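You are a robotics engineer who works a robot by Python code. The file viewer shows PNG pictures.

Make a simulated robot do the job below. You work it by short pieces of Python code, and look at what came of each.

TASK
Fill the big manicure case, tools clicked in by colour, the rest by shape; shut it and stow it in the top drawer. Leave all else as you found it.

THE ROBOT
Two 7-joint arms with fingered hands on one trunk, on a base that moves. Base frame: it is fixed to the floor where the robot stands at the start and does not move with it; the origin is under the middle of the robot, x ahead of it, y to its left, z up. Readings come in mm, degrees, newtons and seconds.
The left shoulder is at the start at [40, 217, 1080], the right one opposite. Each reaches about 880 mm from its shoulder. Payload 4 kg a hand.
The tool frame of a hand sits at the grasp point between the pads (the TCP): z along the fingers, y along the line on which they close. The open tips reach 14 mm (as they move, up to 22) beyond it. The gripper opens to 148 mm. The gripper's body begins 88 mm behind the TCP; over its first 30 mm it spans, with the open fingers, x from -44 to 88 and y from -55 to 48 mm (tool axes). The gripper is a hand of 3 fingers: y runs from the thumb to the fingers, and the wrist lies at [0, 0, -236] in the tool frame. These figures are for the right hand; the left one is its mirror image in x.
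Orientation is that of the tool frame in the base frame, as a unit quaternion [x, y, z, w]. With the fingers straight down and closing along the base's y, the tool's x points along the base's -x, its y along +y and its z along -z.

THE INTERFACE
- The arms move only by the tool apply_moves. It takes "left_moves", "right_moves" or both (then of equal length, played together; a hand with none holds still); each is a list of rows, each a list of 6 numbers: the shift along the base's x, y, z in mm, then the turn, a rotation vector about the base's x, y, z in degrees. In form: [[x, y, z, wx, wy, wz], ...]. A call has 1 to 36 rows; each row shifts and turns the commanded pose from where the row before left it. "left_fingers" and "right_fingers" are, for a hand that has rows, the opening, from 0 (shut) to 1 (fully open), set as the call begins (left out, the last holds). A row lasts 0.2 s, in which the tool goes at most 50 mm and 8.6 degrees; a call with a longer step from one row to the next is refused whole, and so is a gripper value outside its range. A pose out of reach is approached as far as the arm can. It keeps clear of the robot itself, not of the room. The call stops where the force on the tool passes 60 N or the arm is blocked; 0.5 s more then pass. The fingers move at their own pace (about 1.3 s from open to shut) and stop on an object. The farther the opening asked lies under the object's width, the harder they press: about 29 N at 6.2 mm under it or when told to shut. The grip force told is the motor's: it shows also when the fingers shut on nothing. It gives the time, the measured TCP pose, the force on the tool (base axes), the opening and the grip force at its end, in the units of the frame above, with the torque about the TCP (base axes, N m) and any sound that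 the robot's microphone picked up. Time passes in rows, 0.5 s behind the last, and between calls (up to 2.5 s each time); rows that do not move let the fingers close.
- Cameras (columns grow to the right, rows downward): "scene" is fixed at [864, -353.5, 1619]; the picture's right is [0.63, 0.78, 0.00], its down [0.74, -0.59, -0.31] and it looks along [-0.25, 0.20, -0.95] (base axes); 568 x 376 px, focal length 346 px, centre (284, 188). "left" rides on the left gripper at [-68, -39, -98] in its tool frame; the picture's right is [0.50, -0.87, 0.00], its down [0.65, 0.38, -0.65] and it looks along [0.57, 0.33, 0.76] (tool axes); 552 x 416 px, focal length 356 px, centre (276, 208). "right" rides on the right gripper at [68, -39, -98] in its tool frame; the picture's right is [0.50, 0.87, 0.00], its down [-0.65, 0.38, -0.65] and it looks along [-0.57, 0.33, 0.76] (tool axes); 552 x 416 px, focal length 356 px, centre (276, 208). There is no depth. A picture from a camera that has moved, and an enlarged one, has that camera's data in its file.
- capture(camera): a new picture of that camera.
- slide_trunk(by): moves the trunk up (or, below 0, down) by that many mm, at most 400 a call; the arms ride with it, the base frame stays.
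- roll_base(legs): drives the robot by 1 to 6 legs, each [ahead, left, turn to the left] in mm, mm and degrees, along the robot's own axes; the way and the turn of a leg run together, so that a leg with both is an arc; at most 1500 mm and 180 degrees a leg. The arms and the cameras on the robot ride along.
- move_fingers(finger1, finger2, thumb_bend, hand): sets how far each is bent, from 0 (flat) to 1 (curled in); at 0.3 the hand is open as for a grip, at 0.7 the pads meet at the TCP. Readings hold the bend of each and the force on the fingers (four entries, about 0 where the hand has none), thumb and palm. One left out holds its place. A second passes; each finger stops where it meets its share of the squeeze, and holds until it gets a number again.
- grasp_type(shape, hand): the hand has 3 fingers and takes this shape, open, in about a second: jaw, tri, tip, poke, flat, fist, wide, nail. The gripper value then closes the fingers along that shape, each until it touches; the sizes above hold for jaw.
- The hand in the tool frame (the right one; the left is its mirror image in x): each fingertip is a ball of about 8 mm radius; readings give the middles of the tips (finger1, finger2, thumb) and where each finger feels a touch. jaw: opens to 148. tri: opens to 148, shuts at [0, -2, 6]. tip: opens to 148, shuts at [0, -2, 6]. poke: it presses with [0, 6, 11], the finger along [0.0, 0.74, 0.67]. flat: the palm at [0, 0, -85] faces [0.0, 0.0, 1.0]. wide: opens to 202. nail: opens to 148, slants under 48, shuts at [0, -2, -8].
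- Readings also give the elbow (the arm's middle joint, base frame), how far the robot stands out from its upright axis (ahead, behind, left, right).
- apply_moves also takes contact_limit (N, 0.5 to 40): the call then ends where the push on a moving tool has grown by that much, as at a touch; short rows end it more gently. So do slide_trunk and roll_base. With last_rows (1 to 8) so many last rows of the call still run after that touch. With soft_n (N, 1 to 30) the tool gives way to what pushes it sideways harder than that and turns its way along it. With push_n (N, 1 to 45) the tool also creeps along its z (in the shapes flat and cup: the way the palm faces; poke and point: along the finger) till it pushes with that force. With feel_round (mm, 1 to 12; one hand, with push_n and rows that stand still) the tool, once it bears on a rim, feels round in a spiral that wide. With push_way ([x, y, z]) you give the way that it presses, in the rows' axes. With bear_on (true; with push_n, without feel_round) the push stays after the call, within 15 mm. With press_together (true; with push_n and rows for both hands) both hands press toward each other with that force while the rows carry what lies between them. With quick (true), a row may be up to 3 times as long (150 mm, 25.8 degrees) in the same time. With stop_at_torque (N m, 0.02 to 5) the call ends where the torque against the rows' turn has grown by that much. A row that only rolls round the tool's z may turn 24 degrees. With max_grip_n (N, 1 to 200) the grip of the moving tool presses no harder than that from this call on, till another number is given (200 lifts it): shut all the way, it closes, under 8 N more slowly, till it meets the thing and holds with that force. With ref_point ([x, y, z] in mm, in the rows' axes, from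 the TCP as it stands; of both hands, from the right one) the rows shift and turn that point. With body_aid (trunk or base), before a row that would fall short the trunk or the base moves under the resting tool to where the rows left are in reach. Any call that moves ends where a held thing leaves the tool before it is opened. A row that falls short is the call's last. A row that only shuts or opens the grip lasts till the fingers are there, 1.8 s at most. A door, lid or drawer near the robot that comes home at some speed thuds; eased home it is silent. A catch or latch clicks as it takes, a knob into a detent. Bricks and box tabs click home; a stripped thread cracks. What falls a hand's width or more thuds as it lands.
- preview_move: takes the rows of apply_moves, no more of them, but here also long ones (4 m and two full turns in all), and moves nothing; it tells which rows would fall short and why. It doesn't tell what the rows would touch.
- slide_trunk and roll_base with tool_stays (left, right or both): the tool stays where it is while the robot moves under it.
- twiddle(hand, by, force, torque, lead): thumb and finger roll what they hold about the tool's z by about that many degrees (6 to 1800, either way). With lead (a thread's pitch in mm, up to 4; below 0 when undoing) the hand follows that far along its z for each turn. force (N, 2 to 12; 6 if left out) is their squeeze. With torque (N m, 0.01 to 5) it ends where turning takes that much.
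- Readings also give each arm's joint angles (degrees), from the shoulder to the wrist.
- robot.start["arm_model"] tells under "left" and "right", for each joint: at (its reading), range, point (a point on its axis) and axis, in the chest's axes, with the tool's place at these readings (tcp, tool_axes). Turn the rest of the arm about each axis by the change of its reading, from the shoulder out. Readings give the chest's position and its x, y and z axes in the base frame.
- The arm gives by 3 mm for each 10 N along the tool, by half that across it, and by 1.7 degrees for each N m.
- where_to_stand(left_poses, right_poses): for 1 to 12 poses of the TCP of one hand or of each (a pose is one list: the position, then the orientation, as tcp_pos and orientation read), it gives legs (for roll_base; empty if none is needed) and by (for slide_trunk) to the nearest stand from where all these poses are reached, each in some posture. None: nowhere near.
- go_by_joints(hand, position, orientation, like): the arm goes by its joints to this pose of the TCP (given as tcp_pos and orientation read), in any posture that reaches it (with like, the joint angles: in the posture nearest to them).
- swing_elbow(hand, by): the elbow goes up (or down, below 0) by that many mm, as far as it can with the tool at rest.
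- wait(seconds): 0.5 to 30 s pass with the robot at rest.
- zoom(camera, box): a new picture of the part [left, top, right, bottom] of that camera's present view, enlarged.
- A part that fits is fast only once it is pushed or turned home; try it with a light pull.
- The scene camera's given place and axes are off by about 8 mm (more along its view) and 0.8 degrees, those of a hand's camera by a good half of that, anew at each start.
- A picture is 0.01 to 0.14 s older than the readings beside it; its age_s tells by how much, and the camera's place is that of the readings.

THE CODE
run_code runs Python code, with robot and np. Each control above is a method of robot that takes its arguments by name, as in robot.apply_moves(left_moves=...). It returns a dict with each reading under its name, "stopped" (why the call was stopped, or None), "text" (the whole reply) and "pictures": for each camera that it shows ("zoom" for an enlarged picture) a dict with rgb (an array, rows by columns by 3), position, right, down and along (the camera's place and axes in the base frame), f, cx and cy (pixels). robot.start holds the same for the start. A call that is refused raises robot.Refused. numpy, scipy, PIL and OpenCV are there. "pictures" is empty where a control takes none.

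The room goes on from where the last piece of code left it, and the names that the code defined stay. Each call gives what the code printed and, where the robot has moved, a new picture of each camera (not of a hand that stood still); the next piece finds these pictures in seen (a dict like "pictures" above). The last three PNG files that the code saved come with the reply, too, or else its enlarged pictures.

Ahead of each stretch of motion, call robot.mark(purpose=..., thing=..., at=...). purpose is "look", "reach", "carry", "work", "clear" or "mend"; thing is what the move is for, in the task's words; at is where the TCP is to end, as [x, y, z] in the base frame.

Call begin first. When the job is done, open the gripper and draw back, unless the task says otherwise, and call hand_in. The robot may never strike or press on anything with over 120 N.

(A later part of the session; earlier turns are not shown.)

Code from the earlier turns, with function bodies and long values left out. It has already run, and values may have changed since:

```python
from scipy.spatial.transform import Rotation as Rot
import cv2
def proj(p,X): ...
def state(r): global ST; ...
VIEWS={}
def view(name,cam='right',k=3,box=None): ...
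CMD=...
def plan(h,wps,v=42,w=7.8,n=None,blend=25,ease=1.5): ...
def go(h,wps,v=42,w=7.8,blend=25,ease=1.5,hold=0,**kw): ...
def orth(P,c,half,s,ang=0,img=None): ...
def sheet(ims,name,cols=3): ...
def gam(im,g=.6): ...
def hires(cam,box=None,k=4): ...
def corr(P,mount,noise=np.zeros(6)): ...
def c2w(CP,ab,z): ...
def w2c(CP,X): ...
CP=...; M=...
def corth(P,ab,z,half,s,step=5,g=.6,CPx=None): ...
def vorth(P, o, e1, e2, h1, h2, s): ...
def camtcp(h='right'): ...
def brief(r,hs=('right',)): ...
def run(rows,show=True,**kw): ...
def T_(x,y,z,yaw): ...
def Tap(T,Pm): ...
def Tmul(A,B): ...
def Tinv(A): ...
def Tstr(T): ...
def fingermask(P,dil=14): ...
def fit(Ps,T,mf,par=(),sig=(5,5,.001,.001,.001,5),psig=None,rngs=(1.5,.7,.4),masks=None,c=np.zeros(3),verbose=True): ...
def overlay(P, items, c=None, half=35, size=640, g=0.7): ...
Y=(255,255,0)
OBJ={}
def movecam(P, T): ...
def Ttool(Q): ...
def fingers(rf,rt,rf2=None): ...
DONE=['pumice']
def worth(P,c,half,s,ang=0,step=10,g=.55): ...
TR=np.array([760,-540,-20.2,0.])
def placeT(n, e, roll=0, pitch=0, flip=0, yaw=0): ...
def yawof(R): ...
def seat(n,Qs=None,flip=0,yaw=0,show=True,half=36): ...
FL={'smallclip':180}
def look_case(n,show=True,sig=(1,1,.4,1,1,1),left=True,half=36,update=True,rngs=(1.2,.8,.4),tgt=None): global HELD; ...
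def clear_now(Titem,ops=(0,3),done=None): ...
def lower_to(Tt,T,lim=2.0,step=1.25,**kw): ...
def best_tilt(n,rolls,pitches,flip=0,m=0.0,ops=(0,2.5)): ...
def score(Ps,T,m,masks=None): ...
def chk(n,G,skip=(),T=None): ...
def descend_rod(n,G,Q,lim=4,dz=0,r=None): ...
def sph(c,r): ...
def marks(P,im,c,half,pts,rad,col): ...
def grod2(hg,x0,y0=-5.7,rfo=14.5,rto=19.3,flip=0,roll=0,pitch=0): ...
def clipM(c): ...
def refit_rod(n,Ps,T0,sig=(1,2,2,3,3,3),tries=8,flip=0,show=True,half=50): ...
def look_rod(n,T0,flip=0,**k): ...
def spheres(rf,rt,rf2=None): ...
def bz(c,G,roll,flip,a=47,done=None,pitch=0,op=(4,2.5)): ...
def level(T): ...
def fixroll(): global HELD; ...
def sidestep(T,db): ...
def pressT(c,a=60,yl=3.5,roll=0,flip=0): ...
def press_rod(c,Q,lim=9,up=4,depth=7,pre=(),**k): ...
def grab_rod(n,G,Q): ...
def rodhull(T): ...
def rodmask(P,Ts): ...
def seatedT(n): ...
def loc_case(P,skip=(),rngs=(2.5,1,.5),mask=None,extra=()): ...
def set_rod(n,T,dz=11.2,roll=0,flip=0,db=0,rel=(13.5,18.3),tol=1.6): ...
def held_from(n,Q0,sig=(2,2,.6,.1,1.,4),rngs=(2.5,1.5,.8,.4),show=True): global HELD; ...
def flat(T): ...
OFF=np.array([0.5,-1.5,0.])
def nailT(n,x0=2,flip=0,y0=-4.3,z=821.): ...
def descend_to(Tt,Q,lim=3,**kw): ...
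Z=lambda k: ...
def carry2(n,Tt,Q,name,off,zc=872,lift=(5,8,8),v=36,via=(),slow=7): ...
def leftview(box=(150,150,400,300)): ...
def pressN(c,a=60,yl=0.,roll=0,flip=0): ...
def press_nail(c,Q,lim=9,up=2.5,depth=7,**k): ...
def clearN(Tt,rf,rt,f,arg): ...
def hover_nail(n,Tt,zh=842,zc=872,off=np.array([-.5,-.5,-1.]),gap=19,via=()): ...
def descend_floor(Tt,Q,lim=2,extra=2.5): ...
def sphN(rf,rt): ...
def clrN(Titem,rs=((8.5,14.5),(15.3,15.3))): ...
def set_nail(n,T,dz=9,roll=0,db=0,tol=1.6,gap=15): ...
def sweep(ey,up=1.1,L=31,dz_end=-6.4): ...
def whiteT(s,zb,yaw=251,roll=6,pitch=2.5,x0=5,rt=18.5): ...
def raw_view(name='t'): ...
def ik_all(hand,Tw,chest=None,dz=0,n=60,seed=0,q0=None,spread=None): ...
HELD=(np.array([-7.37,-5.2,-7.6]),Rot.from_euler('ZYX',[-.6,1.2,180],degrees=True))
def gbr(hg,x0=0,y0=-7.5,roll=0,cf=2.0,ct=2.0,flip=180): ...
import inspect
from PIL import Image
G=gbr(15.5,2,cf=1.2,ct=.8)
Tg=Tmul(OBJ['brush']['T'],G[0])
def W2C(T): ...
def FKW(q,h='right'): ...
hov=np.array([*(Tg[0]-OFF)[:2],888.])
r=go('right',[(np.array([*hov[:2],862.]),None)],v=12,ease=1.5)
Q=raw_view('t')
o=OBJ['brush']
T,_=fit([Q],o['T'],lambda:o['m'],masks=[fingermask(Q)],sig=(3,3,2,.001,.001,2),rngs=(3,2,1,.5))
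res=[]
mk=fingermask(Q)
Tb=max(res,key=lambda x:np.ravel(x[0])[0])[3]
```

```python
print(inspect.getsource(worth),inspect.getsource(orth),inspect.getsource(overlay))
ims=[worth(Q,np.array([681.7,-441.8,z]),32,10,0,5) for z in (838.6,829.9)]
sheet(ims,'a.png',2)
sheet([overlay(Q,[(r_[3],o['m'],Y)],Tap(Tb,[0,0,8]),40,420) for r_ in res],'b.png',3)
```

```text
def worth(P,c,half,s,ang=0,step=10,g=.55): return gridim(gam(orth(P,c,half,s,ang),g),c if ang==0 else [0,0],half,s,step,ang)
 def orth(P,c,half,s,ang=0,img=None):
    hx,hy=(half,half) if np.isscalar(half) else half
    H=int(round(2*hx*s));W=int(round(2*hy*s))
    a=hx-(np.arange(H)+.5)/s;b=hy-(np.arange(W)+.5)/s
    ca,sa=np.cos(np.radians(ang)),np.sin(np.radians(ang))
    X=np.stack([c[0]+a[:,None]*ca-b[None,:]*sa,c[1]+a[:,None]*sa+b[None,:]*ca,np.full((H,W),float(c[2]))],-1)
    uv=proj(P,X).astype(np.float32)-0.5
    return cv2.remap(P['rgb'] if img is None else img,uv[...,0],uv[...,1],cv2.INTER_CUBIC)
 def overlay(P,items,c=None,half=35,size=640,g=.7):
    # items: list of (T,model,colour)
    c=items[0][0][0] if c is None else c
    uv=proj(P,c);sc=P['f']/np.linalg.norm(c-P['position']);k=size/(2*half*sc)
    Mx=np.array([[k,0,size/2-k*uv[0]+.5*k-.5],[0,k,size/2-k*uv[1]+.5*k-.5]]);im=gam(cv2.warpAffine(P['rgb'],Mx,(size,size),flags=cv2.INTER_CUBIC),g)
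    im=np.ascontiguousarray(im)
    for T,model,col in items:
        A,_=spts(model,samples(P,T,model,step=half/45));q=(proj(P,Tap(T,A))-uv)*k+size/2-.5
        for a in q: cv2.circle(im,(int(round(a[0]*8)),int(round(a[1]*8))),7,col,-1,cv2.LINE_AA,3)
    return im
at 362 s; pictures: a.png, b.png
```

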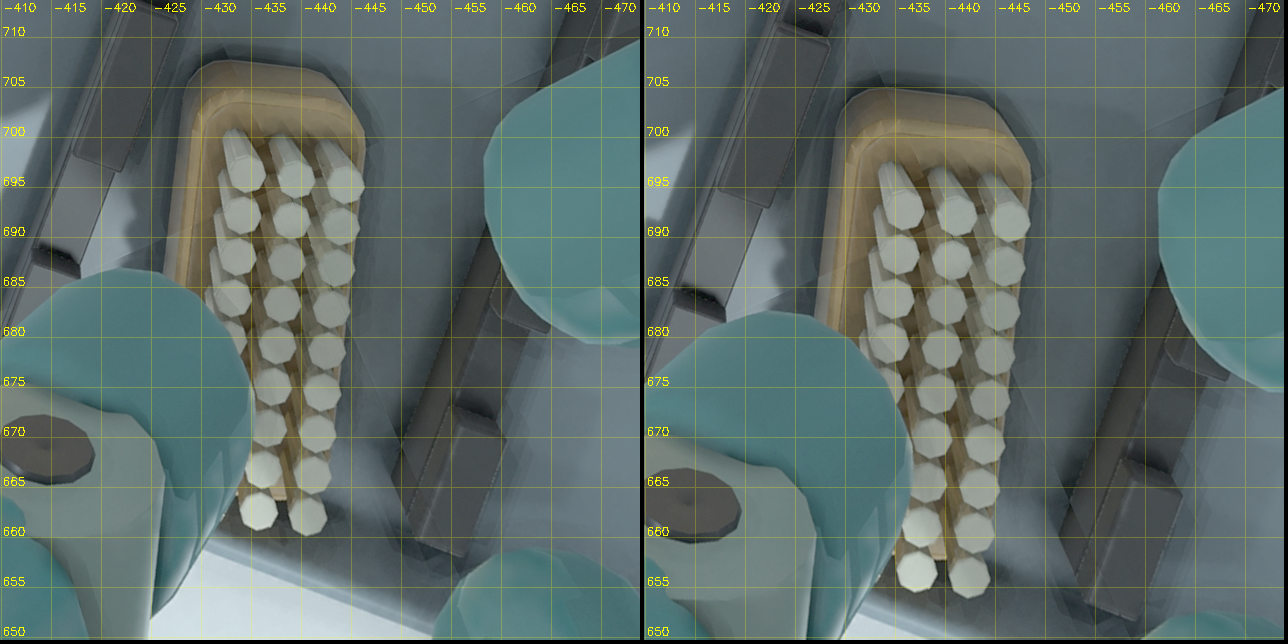

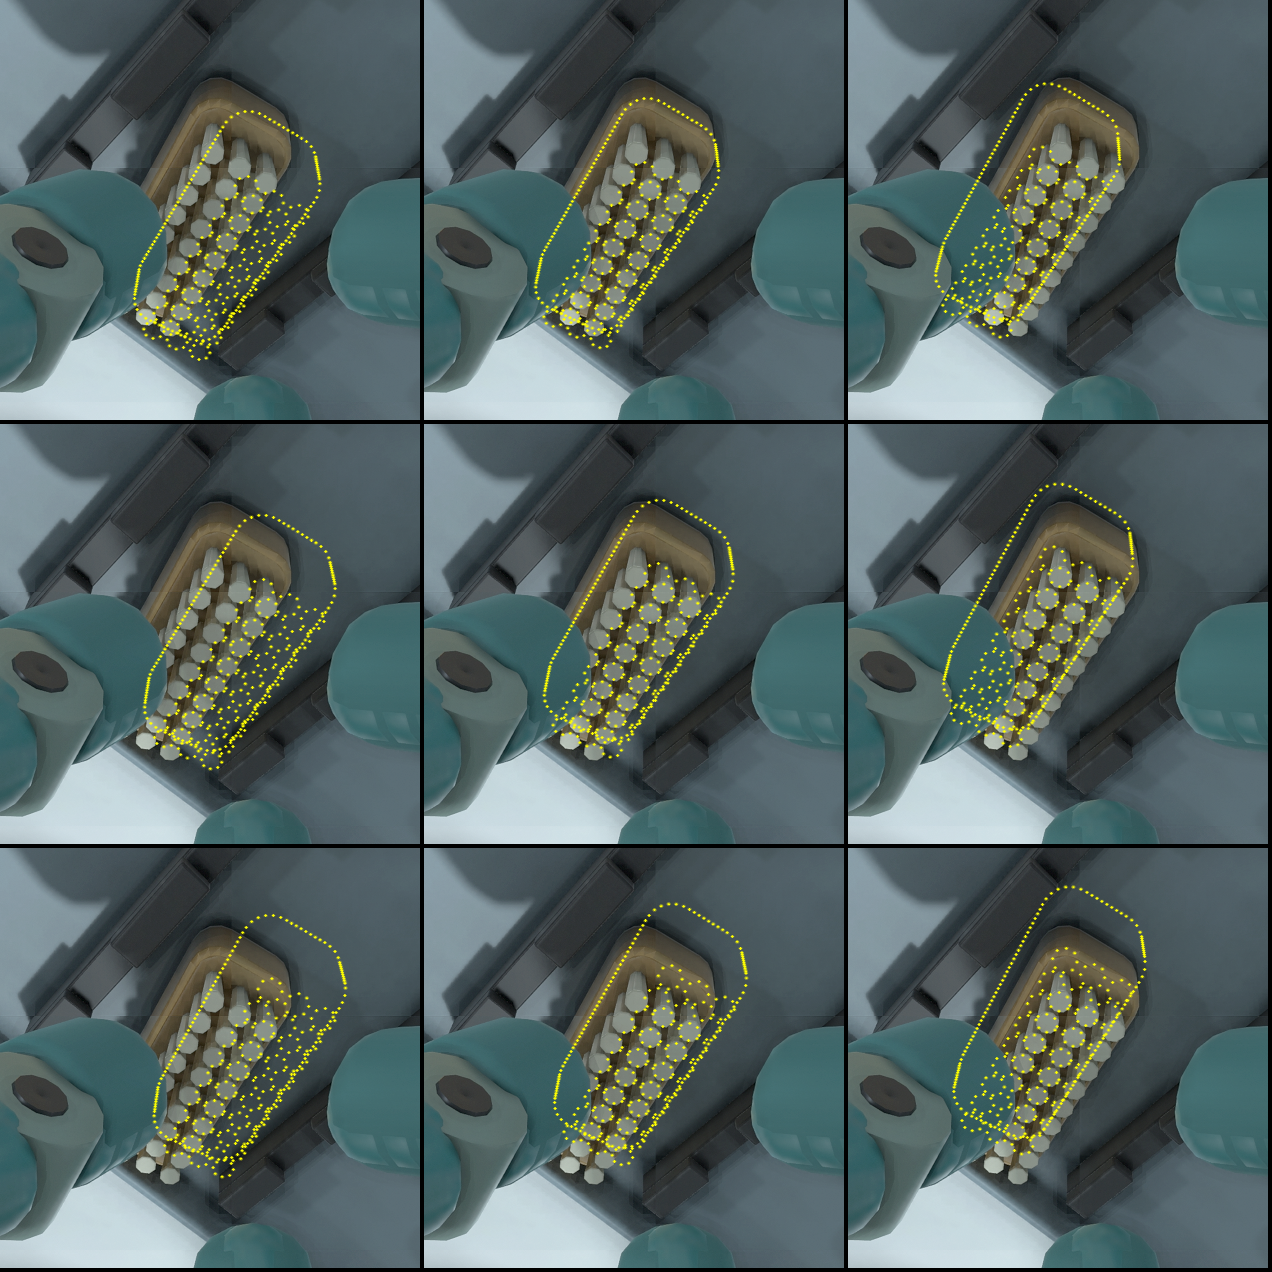

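```python
T1,_=fit([Q],T_(679.1,-437.5,817.6,-6.2),lambda:o['m'],masks=[mk],sig=(2,2,2,.001,.001,2),rngs=(.8,.5,.3));print(score([Q],T1,o['m'],[mk]))
Qc=movecam(Q,(o['T'][0]-T1[0],Rot.identity()))
print('shift',o['T'][0]-T1[0], 'tool',Tstr(Ttool(Qc)),CMD['right'][0])
print(w2c(TR,o['T'][0]))
im=corth(Qc,w2c(TR,o['T'][0])[0],827.5,45,7,5,.6,TR)
sheet([overlay(Q,[(T1,o['m'],Y)],Tap(T1,[0,0,8]),40,630),im],'a.png',2)
```

```text
fit [ 678.94 -437.67  817.41] ypr [-6.54  0.   -0.  ] d [-0.16 -0.17 -0.19 -0.    0.   -0.34] par [] n 259 med 0.07
258
shift [ 2.78 -4.12  0.49] tool [ 680.34 -443.53  862.25] ypr [  -5.91    0.08 -179.92] [ 682.44 -447.95  862.  ]
[[-109.79   63.3 ]]
at 362 s; pictures: a.png
```

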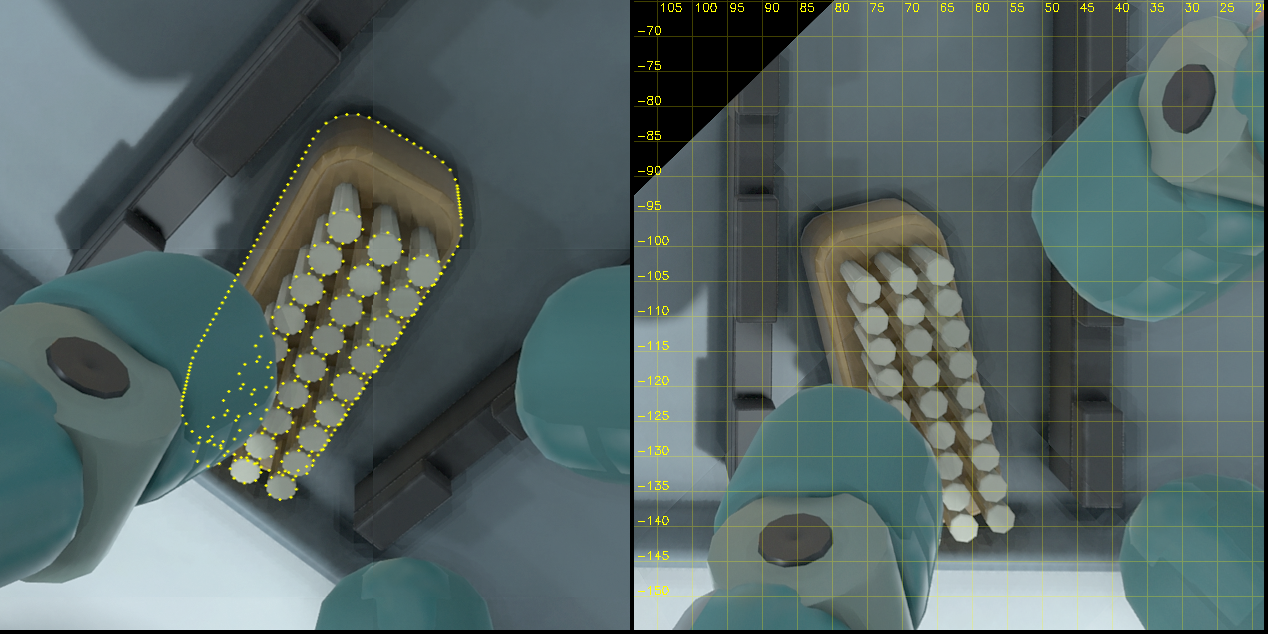

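```python
o['T']=(o['T'][0],T1[1])
Qc=movecam(Q,(T1[0]-o['T'][0],Rot.identity()));print('tool',Tstr(Ttool(Qc)))
chk('brush',G)
r=descend_rod('brush',G,Qc,lim=3)
Q=raw_view('t');mk=fingermask(Q)
T2,_=fit([Q],T1,lambda:o['m'],masks=[mk],sig=(2,2,2,.001,.001,2),rngs=(1.5,.8,.4));print(score([Q],T2,o['m'],[mk]))
Qc=movecam(Q,(T2[0]-o['T'][0],Rot.identity()))
print('tips in thing',Tap(Tinv(T2),Tap(Ttool(Q),np.array(ST['right_fingertips']))).round(1).tolist())
sheet([overlay(Q,[(T2,o['m'],Y)],Tap(T2,[0,0,8]),44,700)],'a.png',1)
print(ST['right_joint angles'])
```

```text
tool [ 685.91 -451.77  863.23] ypr [  -5.91    0.08 -179.92]
brush yaw 173 [15.6 22.7 21.  25. ] open [(4.6, 'rail35'), (0.7, 'rail35'), (0.7, 'rail85')] shut [(5.8, 'rail35'), (1.7, 'rail35'), (0.9, 'rail85')]
right t 363.2 tcp [ 681.27 -444.45  838.57] err [1.89 1.2  0.2 ] rot [ 0.21  0.02 -0.01] F [-0.1, 0.0, 0.8] gap 25.4 grip 1.0 stopped None
   tips [[17.9, 9.2, 6.4], [-17.8, 9.4, 5.2], [0.8, -25.5, 6.3]] ff [0.0, 0.0, 0.0, 0.0, 1.5, 0.0]
  >> right_touch: [-, -, [-3.0, -28.2, 15.3]]
fit [ 680.29 -437.47  816.53] ypr [-6.55  0.   -0.  ] d [ 1.35  0.19 -0.88 -0.    0.   -0.  ] par [] n 281 med 0.07
299
tips in thing [[19.7, -16.0, 15.6], [-16.0, -16.2, 16.8], [2.6, 18.7, 15.8]]
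[47.2, 89.3, -47.7, 132.3, -125.8, 109.3, -75.9]
at 363 s; pictures: scene, right, a.png
```

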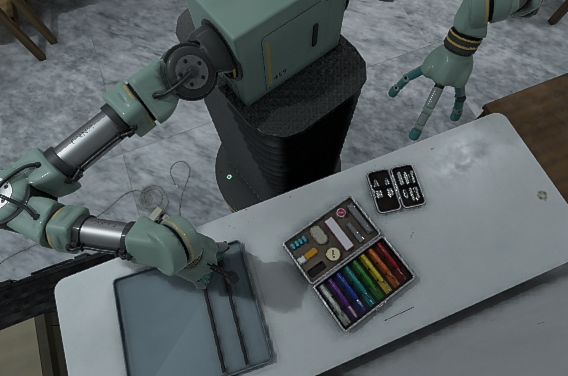

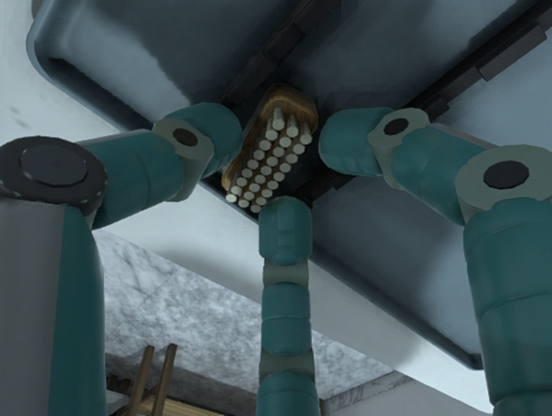

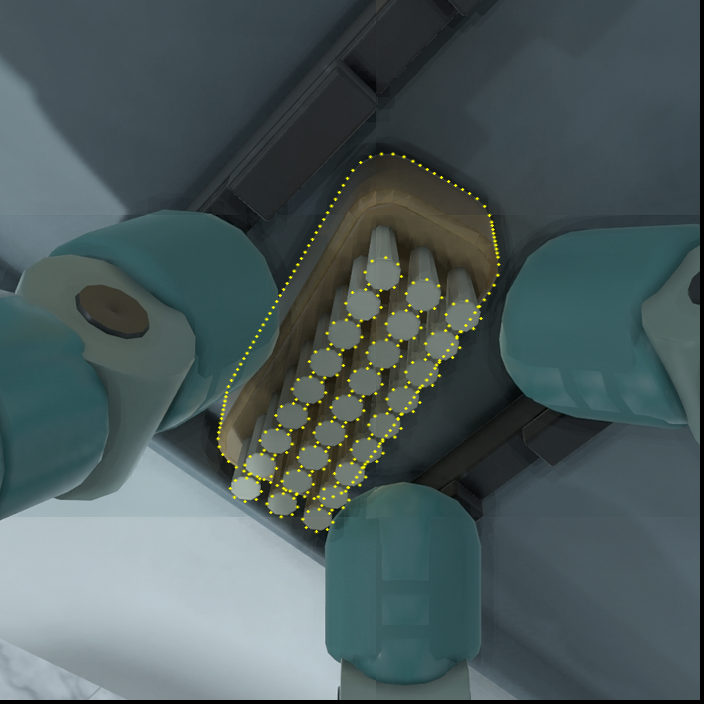

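```python
Q0=Qc
fingers(G[1]-3.5,G[2]-3.5)
r=run({'right':Z(2)},max_grip_n=9)
Qh=held_from('brush',Q0,sig=(2,2,.6,3,1,3),rngs=(1.5,.8,.4))
```

```text
right t 364.6 tcp [ 680.44 -444.02  838.43] err [1.06 1.63 0.06] rot [0.26 0.17 0.04] F [0.21, -0.15, 0.48] gap 16.4 grip 0.7 stopped None
   tips [[12.0, 7.7, 6.3], [-11.6, 7.3, 5.5], [0.3, -21.4, 5.9]] ff [0.4, 0.6, 0.0, 0.0, 0.9, 0.0]
  >> right_touch: [[12.1, 0.4, 6.0], [-11.6, -0.2, 6.2], [1.0, -13.2, 6.3]]
right t 365.3 tcp [ 680.44 -444.01  838.62] err [1.06 1.64 0.26] rot [0.26 0.16 0.03] F [-0.05, 0.16, -0.32] gap 14.5 grip 2.2 stopped None
   tips [[10.8, 7.2, 6.7], [-10.4, 6.7, 7.0], [0.3, -21.4, 5.9]] ff [1.4, 1.0, 0.0, 0.0, 2.7, 0.1]
  >> right_touch: [[11.2, 0.2, 8.7], [-10.8, 0.2, 6.9], [-0.1, -13.4, 7.6]]
fit [ 681.69 -440.8   818.62] ypr [-6.78  0.02  2.63] d [-0.09  0.53  0.71  2.62 -0.28 -0.24] par [] n 248 med 0.08
in tool [-1.94 -7.75 21.33] ypr [   0.2    -0.06 -177.5 ] tips in thing [[12.8, -14.2, 15.3], [-8.4, -13.8, 14.9], [2.2, 14.3, 14.8]]
at 365 s; pictures: scene, right, a.png
```

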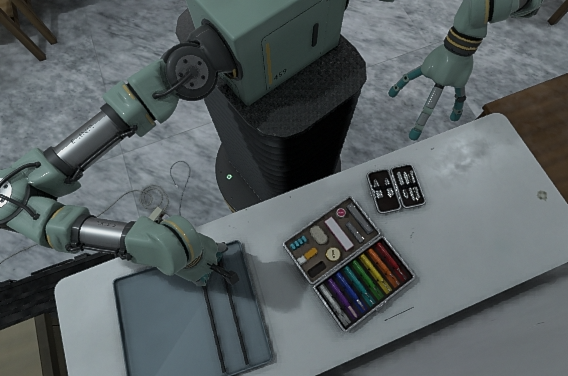

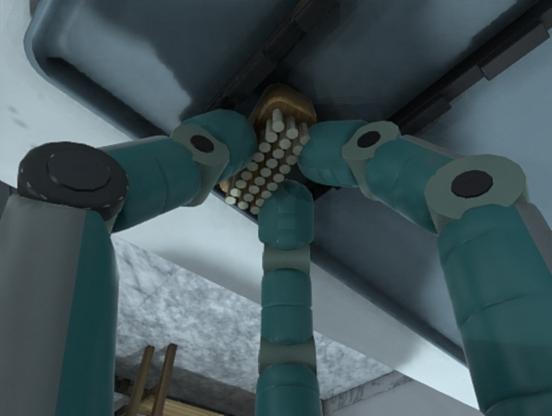

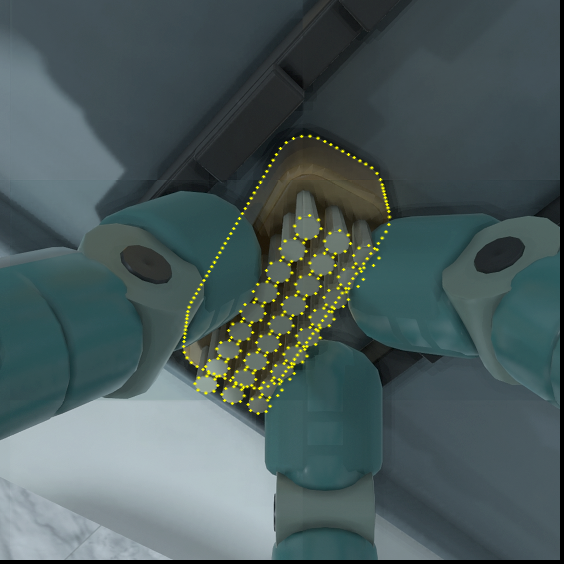

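```python
fingers(10.5,16.3)
Qh=held_from('brush',Q0,sig=(2,2,.6,3,1,3),rngs=(1.5,.8,.4))
for flip in (180,0):
    FL['brush']=flip
    print(flip,best_tilt('brush',range(-12,13,2),(-4,0,4),flip,m=0.3)[:6])
```

```text
right t 366.8 tcp [ 680.42 -444.01  838.44] err [1.03 1.64 0.07] rot [0.26 0.18 0.03] F [0.12, 0.12, 0.65] gap 13.5 grip 6.4 stopped None
   tips [[11.9, 5.0, 5.2], [-9.8, 5.9, 5.8], [0.0, -20.4, 6.1]] ff [2.4, 3.6, 0.0, 0.0, 6.2, 0.0]
  >> right_touch: [[12.3, -1.3, 9.3], [-9.9, 1.3, 10.1], [-0.6, -14.9, 7.2]]
fit [ 682.66 -440.12  819.23] ypr [-3.5  -0.41  4.69] d [ 0.81  0.85  1.29  4.64 -0.82  3.06] par [] n 248 med 0.07
in tool [-1.05 -8.53 20.73] ypr [  -3.07    0.37 -175.43] tips in thing [[12.3, -12.9, 16.5], [-9.4, -12.7, 16.1], [1.8, 12.9, 13.6]]
180 [(5.0, 12, -4, 'wall'), (3.5, 10, -4, 'wall'), (3.5, 10, 4, 'wall'), (3.0, 12, 0, 'bottle'), (3.0, 12, 4, 'bottle'), (2.5, 8, -4, 'wall')]
0 [(5.5, -10, -4, 'wall'), (5.0, -10, 4, 'wall'), (5.0, -12, -4, 'bottle'), (5.0, -12, 4, 'bottle'), (4.5, -8, -4, 'wall'), (4.5, -10, 0, 'wall')]
at 367 s; pictures: scene, a.png
```

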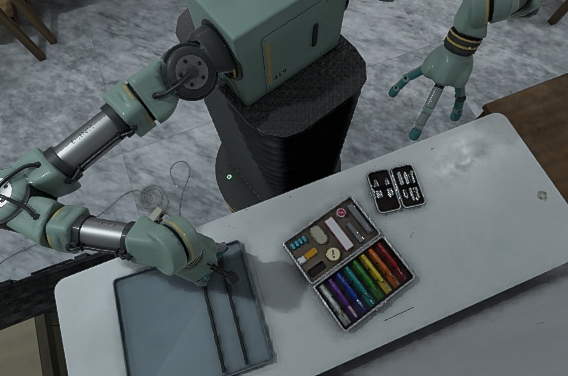

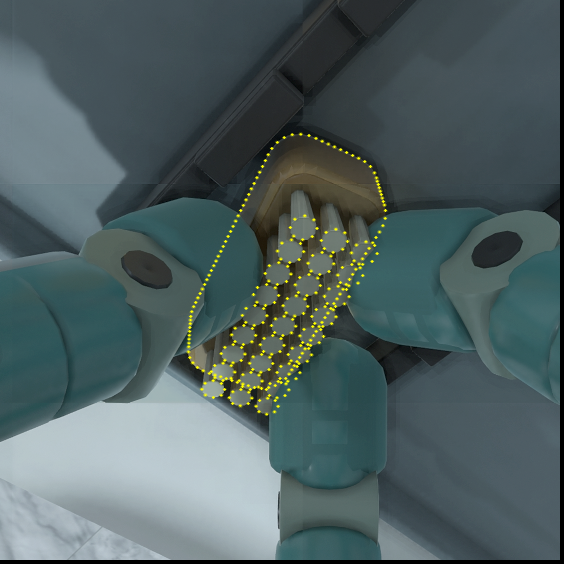

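```python
FL['brush']=180
Tt=placeT('brush',-12,10,0,180)
want=Tmul(Tt,Tinv(HELD));print(Tstr(want),yawof(want[1]))
p0,R0_=CMD['right']
rows=plan('right',[([p0[0],p0[1],880],None),([want[0][0],want[0][1],880],want[1]),(want[0]-[0,0,12],want[1])],v=36,blend=20,ease=2)
pv=robot.preview_move(right_moves=rows.tolist());print(pv['text'])
if 'every row is in reach' in pv['text']:
    r=carry2('brush',Tt,Qh,'nail brush',np.array([1.5,-2.5,0.]),zc=880,lift=(3,5,8,8),v=34)
    print(ST['right_joint angles'])
    if not r['stopped']: Q,T=look_case('brush',sig=(2,2,1,3,2,3),rngs=(1.8,1.2,.8,.4))
```

```text
[ 835.27 -259.82  856.87] ypr [ -96.82    0.66 -174.6 ] 83.17891233417356
every row is in reach
right fingertips at the last pose, as now bent (base frame): [[829.0, -272.0, 838.0], [831.0, -250.0, 838.0], [855.0, -263.0, 841.0]]
right t 371.8 tcp [ 835.75 -256.15  858.7 ] err [1.97 1.17 1.83] rot [ 0.09 -0.04  0.14] F [0.1, 0.7, -0.5] gap 12.5 grip 7.4 stopped None
   tips [[10.9, 5.4, 6.2], [-8.8, 6.7, 5.9], [-0.5, -20.0, 6.1]] ff [3.3, 4.1, 0.0, 0.1, 7.5, 0.0]
  >> right_touch: [[10.5, -0.7, 8.0], [-10.8, 1.4, 7.5], [0.4, -13.9, 7.3]]
[75.6, 47.4, -67.7, 118.1, -144.5, 128.7, 27.8]
loc case [ 0.36 -2.   -1.85] [ 0.04 -0.1   0.04] n 173 med 0.03
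tool-cmd [ 2.19 -0.87 -0.03]
loc case [-0.24 -0.02 -0.23] [-0.01 -0.01  0.01] n 54 med 0.04
carried [-1.69  0.49 13.56] ypr [0.1  0.02 9.72] 
seen    [-1.99 -0.21 13.19] ypr [ 1.19  0.94 11.24]
at 372 s; pictures: scene, right, a.png
```

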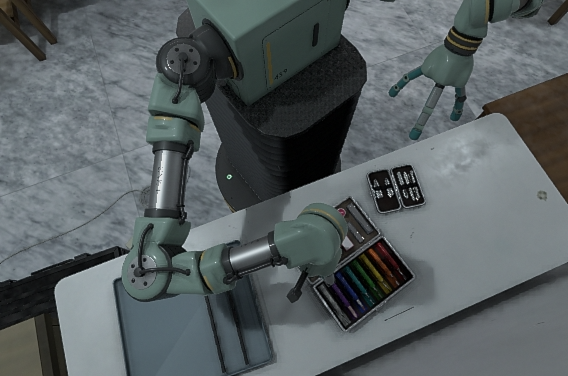

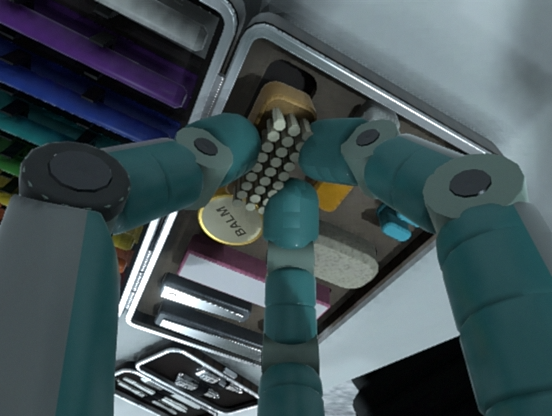

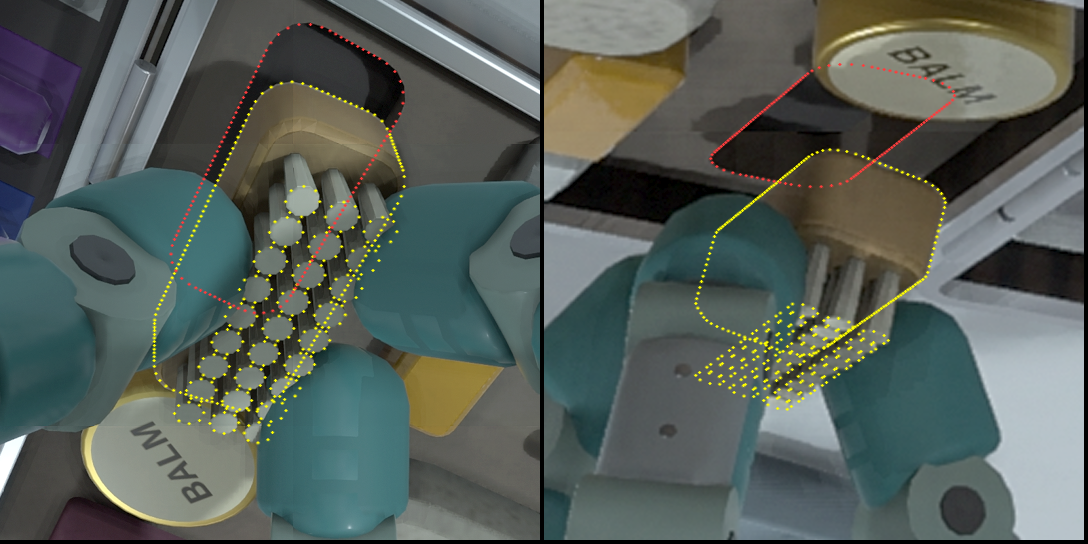

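```python
for ro in (6,8,10,11,12,14):
    print(ro,[(e,clear_now(placeT('brush',e,ro,0,180),(0,2))) for e in (2.5,3.5,4.5)])
print(best_tilt('brush',range(6,15,1),(-4,-2,0,2),180,m=0.2,ops=(0,2))[:10])
print(Tap(Tinv(HELD),np.array(ST['right_fingertips'])))
Image.fromarray(np.zeros((8,8,3),np.uint8)).save('s.png')
```

```text
6 [(2.5, [(4.5, 'bottle'), (6.1, 'bottle'), (-1.7, 'wall')]), (3.5, [(3.9, 'bottle'), (5.7, 'bottle'), (-2.5, 'wall')]), (4.5, [(3.4, 'bottle'), (5.3, 'bottle'), (-3.3, 'wall')])]
8 [(2.5, [(3.8, 'bottle'), (5.5, 'bottle'), (-0.7, 'wall')]), (3.5, [(3.3, 'bottle'), (5.1, 'bottle'), (-1.5, 'wall')]), (4.5, [(2.8, 'bottle'), (4.7, 'bottle'), (-2.3, 'wall')])]
10 [(2.5, [(3.2, 'bottle'), (4.9, 'bottle'), (0.3, 'wall')]), (3.5, [(2.7, 'bottle'), (4.5, 'bottle'), (-0.5, 'wall')]), (4.5, [(2.2, 'bottle'), (4.2, 'bottle'), (-1.4, 'wall')])]
11 [(2.5, [(2.8, 'bottle'), (4.6, 'bottle'), (0.8, 'wall')]), (3.5, [(2.3, 'bottle'), (4.2, 'bottle'), (-0.1, 'wall')]), (4.5, [(1.9, 'bottle'), (3.9, 'bottle'), (-0.9, 'wall')])]
12 [(2.5, [(2.5, 'bottle'), (4.3, 'bottle'), (1.3, 'wall')]), (3.5, [(2.0, 'bottle'), (3.9, 'bottle'), (0.4, 'wall')]), (4.5, [(1.6, 'bottle'), (3.6, 'bottle'), (-0.4, 'wall')])]
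14 [(2.5, [(1.9, 'bottle'), (3.8, 'bottle'), (2.3, 'wall')]), (3.5, [(1.4, 'bottle'), (3.4, 'bottle'), (1.4, 'wall')]), (4.5, [(1.1, 'bottle'), (3.1, 'bottle'), (0.6, 'wall')])]
[(6.0, 14, -4, 'wall'), (5.5, 14, -2, 'wall'), (5.5, 14, 2, 'wall'), (5.0, 13, -4, 'wall'), (5.0, 14, 0, 'wall'), (4.5, 12, -4, 'wall'), (4.5, 13, -2, 'wall'), (4.5, 13, 2, 'wall'), (4.0, 11, -4, 'wall'), (4.0, 12, -2, 'wall')]
[[ 11.08 -12.36  16.36]
 [ -8.67 -12.25  16.42]
 [  1.51  13.64  13.58]]
at 372 s; pictures: s.png
```

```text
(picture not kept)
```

```python
Tt=placeT('brush',4.2,13,0,180)
robot.mark(purpose='carry',thing='nail brush',at=Tmul(Tt,Tinv(HELD))[0].tolist())
r=lower_to(Tt,T,lim=2.0,step=1.6)
Q,T=look_case('brush',tgt=Tt)
```

```text
lower [ -0.04  -1.46 -15.57  -1.04  -1.71  -1.2 ]
right t 374.4 tcp [ 836.34 -257.33  841.03] err [ 2.6   1.45 -0.27] rot [ 0.12 -0.18 -0.12] F [0.0, -0.1, 1.0] gap 12.6 grip 7.7 stopped None
   tips [[10.9, 5.4, 6.2], [-8.8, 6.7, 5.9], [-0.5, -20.0, 6.1]] ff [3.3, 4.4, 0.0, 0.0, 7.4, 0.0]
  >> right_touch: [[10.4, -0.5, 7.9], [-9.1, 1.1, 6.9], [-0.6, -13.4, 7.6]]
loc case [ 0.19 -2.4  -0.74] [-0.02 -0.08 -0.01] n 193 med 0.04
tool-cmd [ 2.63 -0.92 -0.97]
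loc case [-0.29  0.02 -0.19] [-0.01 -0.01  0.01] n 24 med 0.06
carried [ 0.02  0.98 -3.  ] ypr [-0.21  0.1  13.15] 
seen    [-0.07  1.16 -2.92] ypr [-0.47  0.47 13.67]
target  [ 0.    0.48 -2.09] ypr [ 0.  0. 13.]
at 374 s; pictures: scene, right, a.png
```

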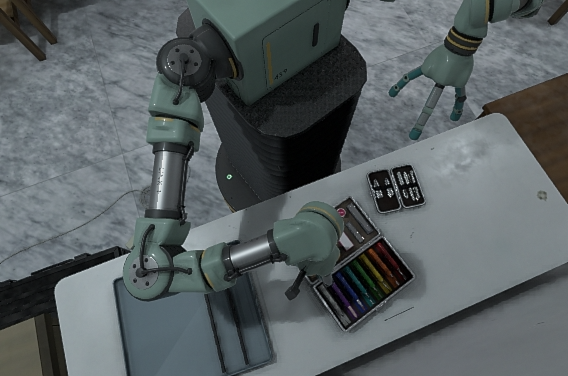

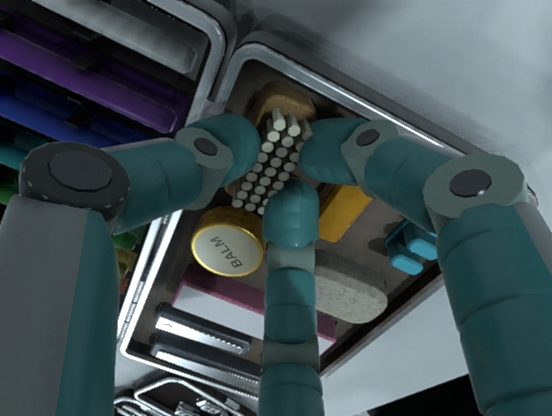

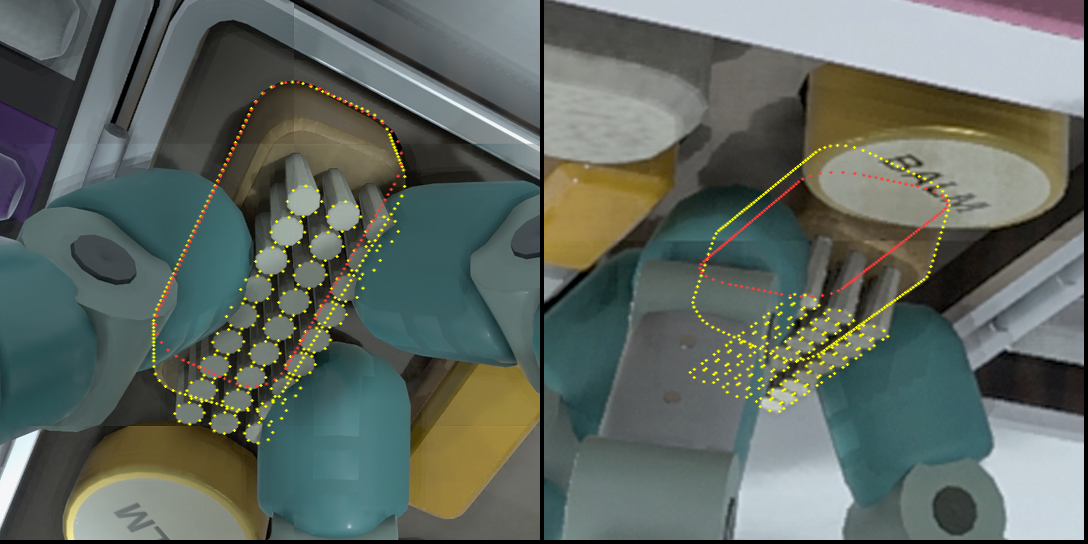

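```python
robot.mark(purpose='clear',thing='nail brush',at=CMD['right'][0].tolist())
fingers(17,22.3)
P=view('h',k=4);Q=loc_case(corr(P,M['r']),skip=DONE+['brush'],rngs=(4,2,1,.5));L=leftview()
seat('brush',[Q,L],180)
```

```text
right t 375.8 tcp [ 836.57 -257.04  841.02] err [ 2.84  1.75 -0.28] rot [ 0.12 -0.2  -0.12] F [0.13, 0.08, 0.42] gap 20.0 grip 0.1 stopped None
   tips [[15.2, 7.8, 6.0], [-13.5, 9.3, 6.0], [0.0, -22.9, 6.4]] ff [0.1, 0.1, 0.1, 0.0, 0.0, 0.0]
loc case [ 0.1  -2.27 -0.67] [ 0.   -0.06 -0.01] n 191 med 0.04
loc case [-0.32  0.1  -0.2 ] [-0.02 -0.    0.02] n 28 med 0.10
seat brush [ 0.49 -0.55 -6.71] ypr [ 0.11 -0.49  0.26]
at 376 s; pictures: scene, right, b.png
```

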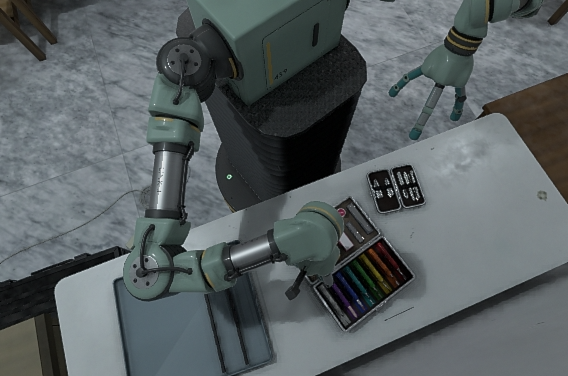

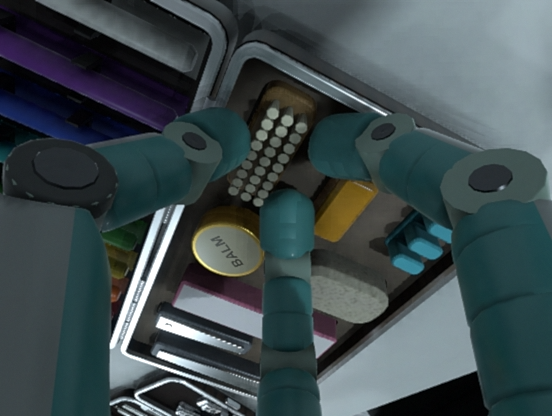

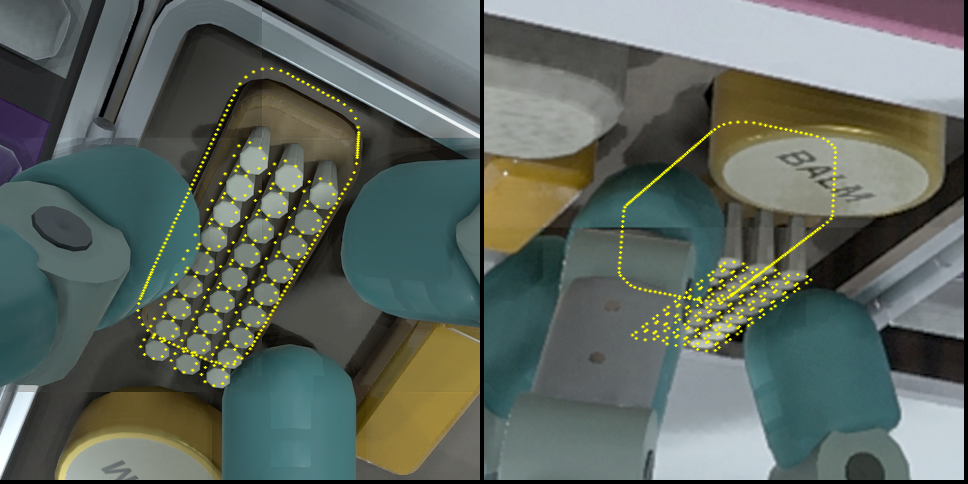

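```python
DONE.append('brush');print(DONE);print(list(VIEWS))
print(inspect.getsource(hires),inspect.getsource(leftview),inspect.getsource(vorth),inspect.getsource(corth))
a=robot.zoom(camera='scene',box=[300,230,440,345])['pictures']['zoom']
Image.fromarray(gam(a['rgb'],.6)).resize((980,805),Image.BICUBIC).save('a.png')
a=robot.capture(camera='left')['pictures']['left'];Image.fromarray(gam(a['rgb'],.7)).resize((1104,832),Image.BICUBIC).save('b.png')
```

```text
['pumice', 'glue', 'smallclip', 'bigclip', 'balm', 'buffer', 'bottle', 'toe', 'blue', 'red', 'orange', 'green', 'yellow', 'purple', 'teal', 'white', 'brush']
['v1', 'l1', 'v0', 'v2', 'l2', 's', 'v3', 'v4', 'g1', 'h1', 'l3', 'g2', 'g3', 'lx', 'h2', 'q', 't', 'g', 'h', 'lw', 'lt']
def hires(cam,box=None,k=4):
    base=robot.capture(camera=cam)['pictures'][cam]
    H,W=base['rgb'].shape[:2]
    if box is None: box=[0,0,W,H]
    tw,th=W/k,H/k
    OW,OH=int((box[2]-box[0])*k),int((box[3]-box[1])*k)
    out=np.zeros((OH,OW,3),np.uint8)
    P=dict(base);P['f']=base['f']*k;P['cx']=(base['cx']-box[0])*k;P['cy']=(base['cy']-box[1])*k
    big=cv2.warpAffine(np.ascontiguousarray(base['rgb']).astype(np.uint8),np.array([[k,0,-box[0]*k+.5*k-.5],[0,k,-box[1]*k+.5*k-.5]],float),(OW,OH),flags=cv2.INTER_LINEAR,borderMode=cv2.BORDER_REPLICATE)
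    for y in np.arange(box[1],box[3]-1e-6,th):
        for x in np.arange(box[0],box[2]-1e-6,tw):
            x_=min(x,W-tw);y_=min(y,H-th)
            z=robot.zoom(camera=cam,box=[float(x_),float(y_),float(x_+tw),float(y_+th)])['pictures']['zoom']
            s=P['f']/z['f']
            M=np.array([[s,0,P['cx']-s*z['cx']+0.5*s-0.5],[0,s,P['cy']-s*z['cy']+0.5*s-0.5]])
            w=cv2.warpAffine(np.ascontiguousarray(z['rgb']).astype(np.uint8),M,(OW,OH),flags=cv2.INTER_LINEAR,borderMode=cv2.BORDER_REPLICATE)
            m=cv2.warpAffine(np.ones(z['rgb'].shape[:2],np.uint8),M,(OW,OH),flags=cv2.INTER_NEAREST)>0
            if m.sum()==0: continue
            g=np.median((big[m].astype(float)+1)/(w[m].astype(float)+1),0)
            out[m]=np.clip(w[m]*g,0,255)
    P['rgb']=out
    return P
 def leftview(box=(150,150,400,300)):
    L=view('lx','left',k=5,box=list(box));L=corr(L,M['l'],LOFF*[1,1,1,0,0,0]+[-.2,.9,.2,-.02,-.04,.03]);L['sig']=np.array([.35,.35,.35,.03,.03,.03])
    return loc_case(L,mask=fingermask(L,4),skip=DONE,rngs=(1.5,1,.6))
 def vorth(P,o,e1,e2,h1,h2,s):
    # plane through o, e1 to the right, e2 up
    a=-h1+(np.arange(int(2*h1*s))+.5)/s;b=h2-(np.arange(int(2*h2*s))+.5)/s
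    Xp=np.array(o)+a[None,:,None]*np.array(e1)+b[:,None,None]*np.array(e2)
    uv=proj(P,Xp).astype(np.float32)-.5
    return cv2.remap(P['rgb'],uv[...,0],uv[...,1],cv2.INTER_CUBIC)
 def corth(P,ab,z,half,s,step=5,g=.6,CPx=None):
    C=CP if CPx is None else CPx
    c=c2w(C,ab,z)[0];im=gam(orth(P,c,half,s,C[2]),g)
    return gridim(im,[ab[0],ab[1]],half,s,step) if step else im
at 376 s; pictures: a.png, b.png
```

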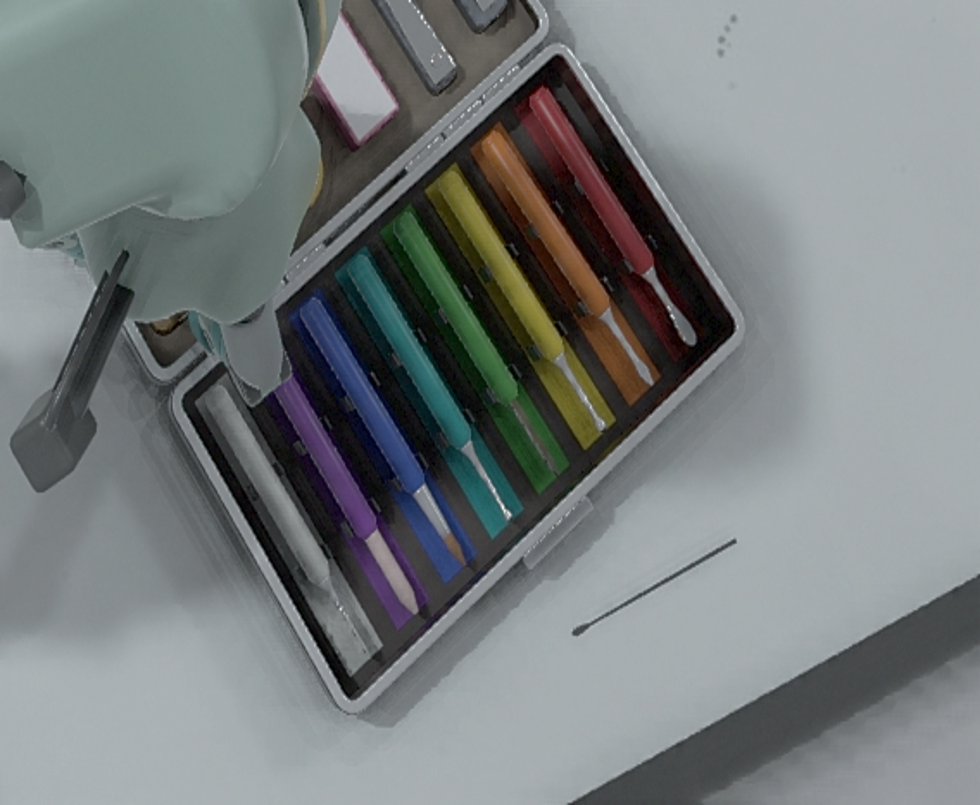

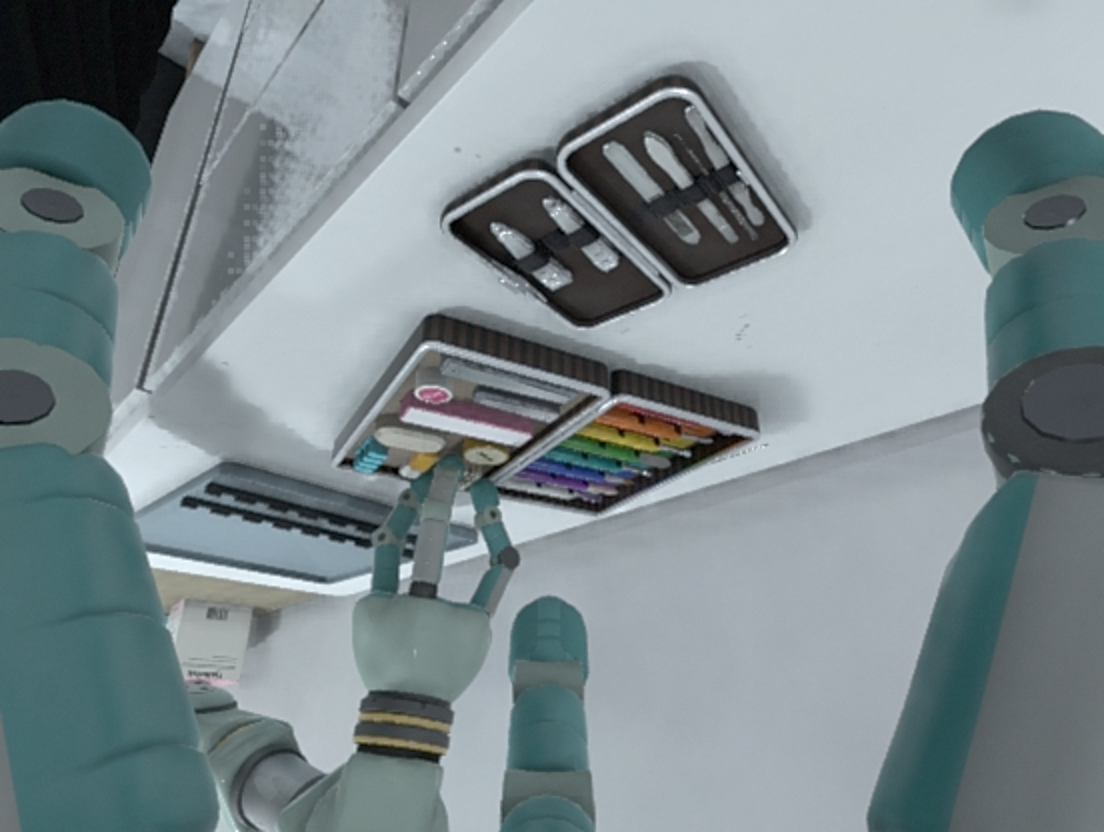

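```python
tab=c2w(CP,[119,0],834)[0];ims=[]
for k,P in VIEWS.items():
    uv=proj(P,tab);H,W=P['rgb'].shape[:2];d=tab-P['position']
    ok=d@P['along']>0 and 0<uv[0]<W and 0<uv[1]<H
    print(k,P['position'].round(),round(np.linalg.norm(d)),uv.round(),ok,P['f'])
    if ok:
        im=overlay(P,[],tab,40,400,.6);cv2.putText(im,k,(5,20),0,.7,(255,255,0),2);ims.append(im)
sheet(ims,'a.png',4)
```

```text
v1 [ 690. -319. 1048.] 389 [ 912. 1226.] True 1426.0
l1 [ 898.  -21. 1058.] 303 [ 2883. -4536.] False 1069.5
v0 [ 309. -288. 1049.] 721 [ 335. 1253.] False 1069.5
v2 [ 607. -540. 1031.] 549 [2376. 1386.] False 1426.0
l2 [ 690.  216. 1022.] 548 [1013.  728.] True 1069.5
s [ 864. -354. 1619.] 810 [1632.  972.] True 1728.0
v3 [ 617. -524.  981.] 516 [2404. 1585.] False 1426.0
v4 [ 620. -515.  963.] 504 [2617. 1621.] False 1426.0
g1 [ 623. -512.  935.] 493 [2715. 1749.] False 1426.0
h1 [ 719. -243.  946.] 298 [ 540. 1518.] True 1426.0
l3 [ 688.  220. 1021.] 551 [938. 517.] True 1782.5
g2 [ 728. -347.  953.] 324 [ 376. 1509.] True 1426.0
g3 [ 728. -348.  953.] 324 [ 378. 1509.] True 1426.0
lx [ 689.  217. 1021.] 549 [938. 463.] True 1782.5
h2 [ 722. -239.  961.] 301 [ 547. 1420.] True 1426.0
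q [ 721. -242.  941.] 294 [262. 770.] True 713.0
t [ 753. -414.  937.] 336 [2297. 4360.] False 1426.0
g [ 753. -413.  936.] 336 [2275. 4331.] False 1426.0
h [ 853. -328.  943.] 217 [-541.  583.] False 1426.0
lw [ 689.  218. 1022.] 550 [1010.  728.] True 1069.5
lt [ 690.  217. 1022.] 548 [1664.   44.] False 2139.0
at 376 s; pictures: a.png
```

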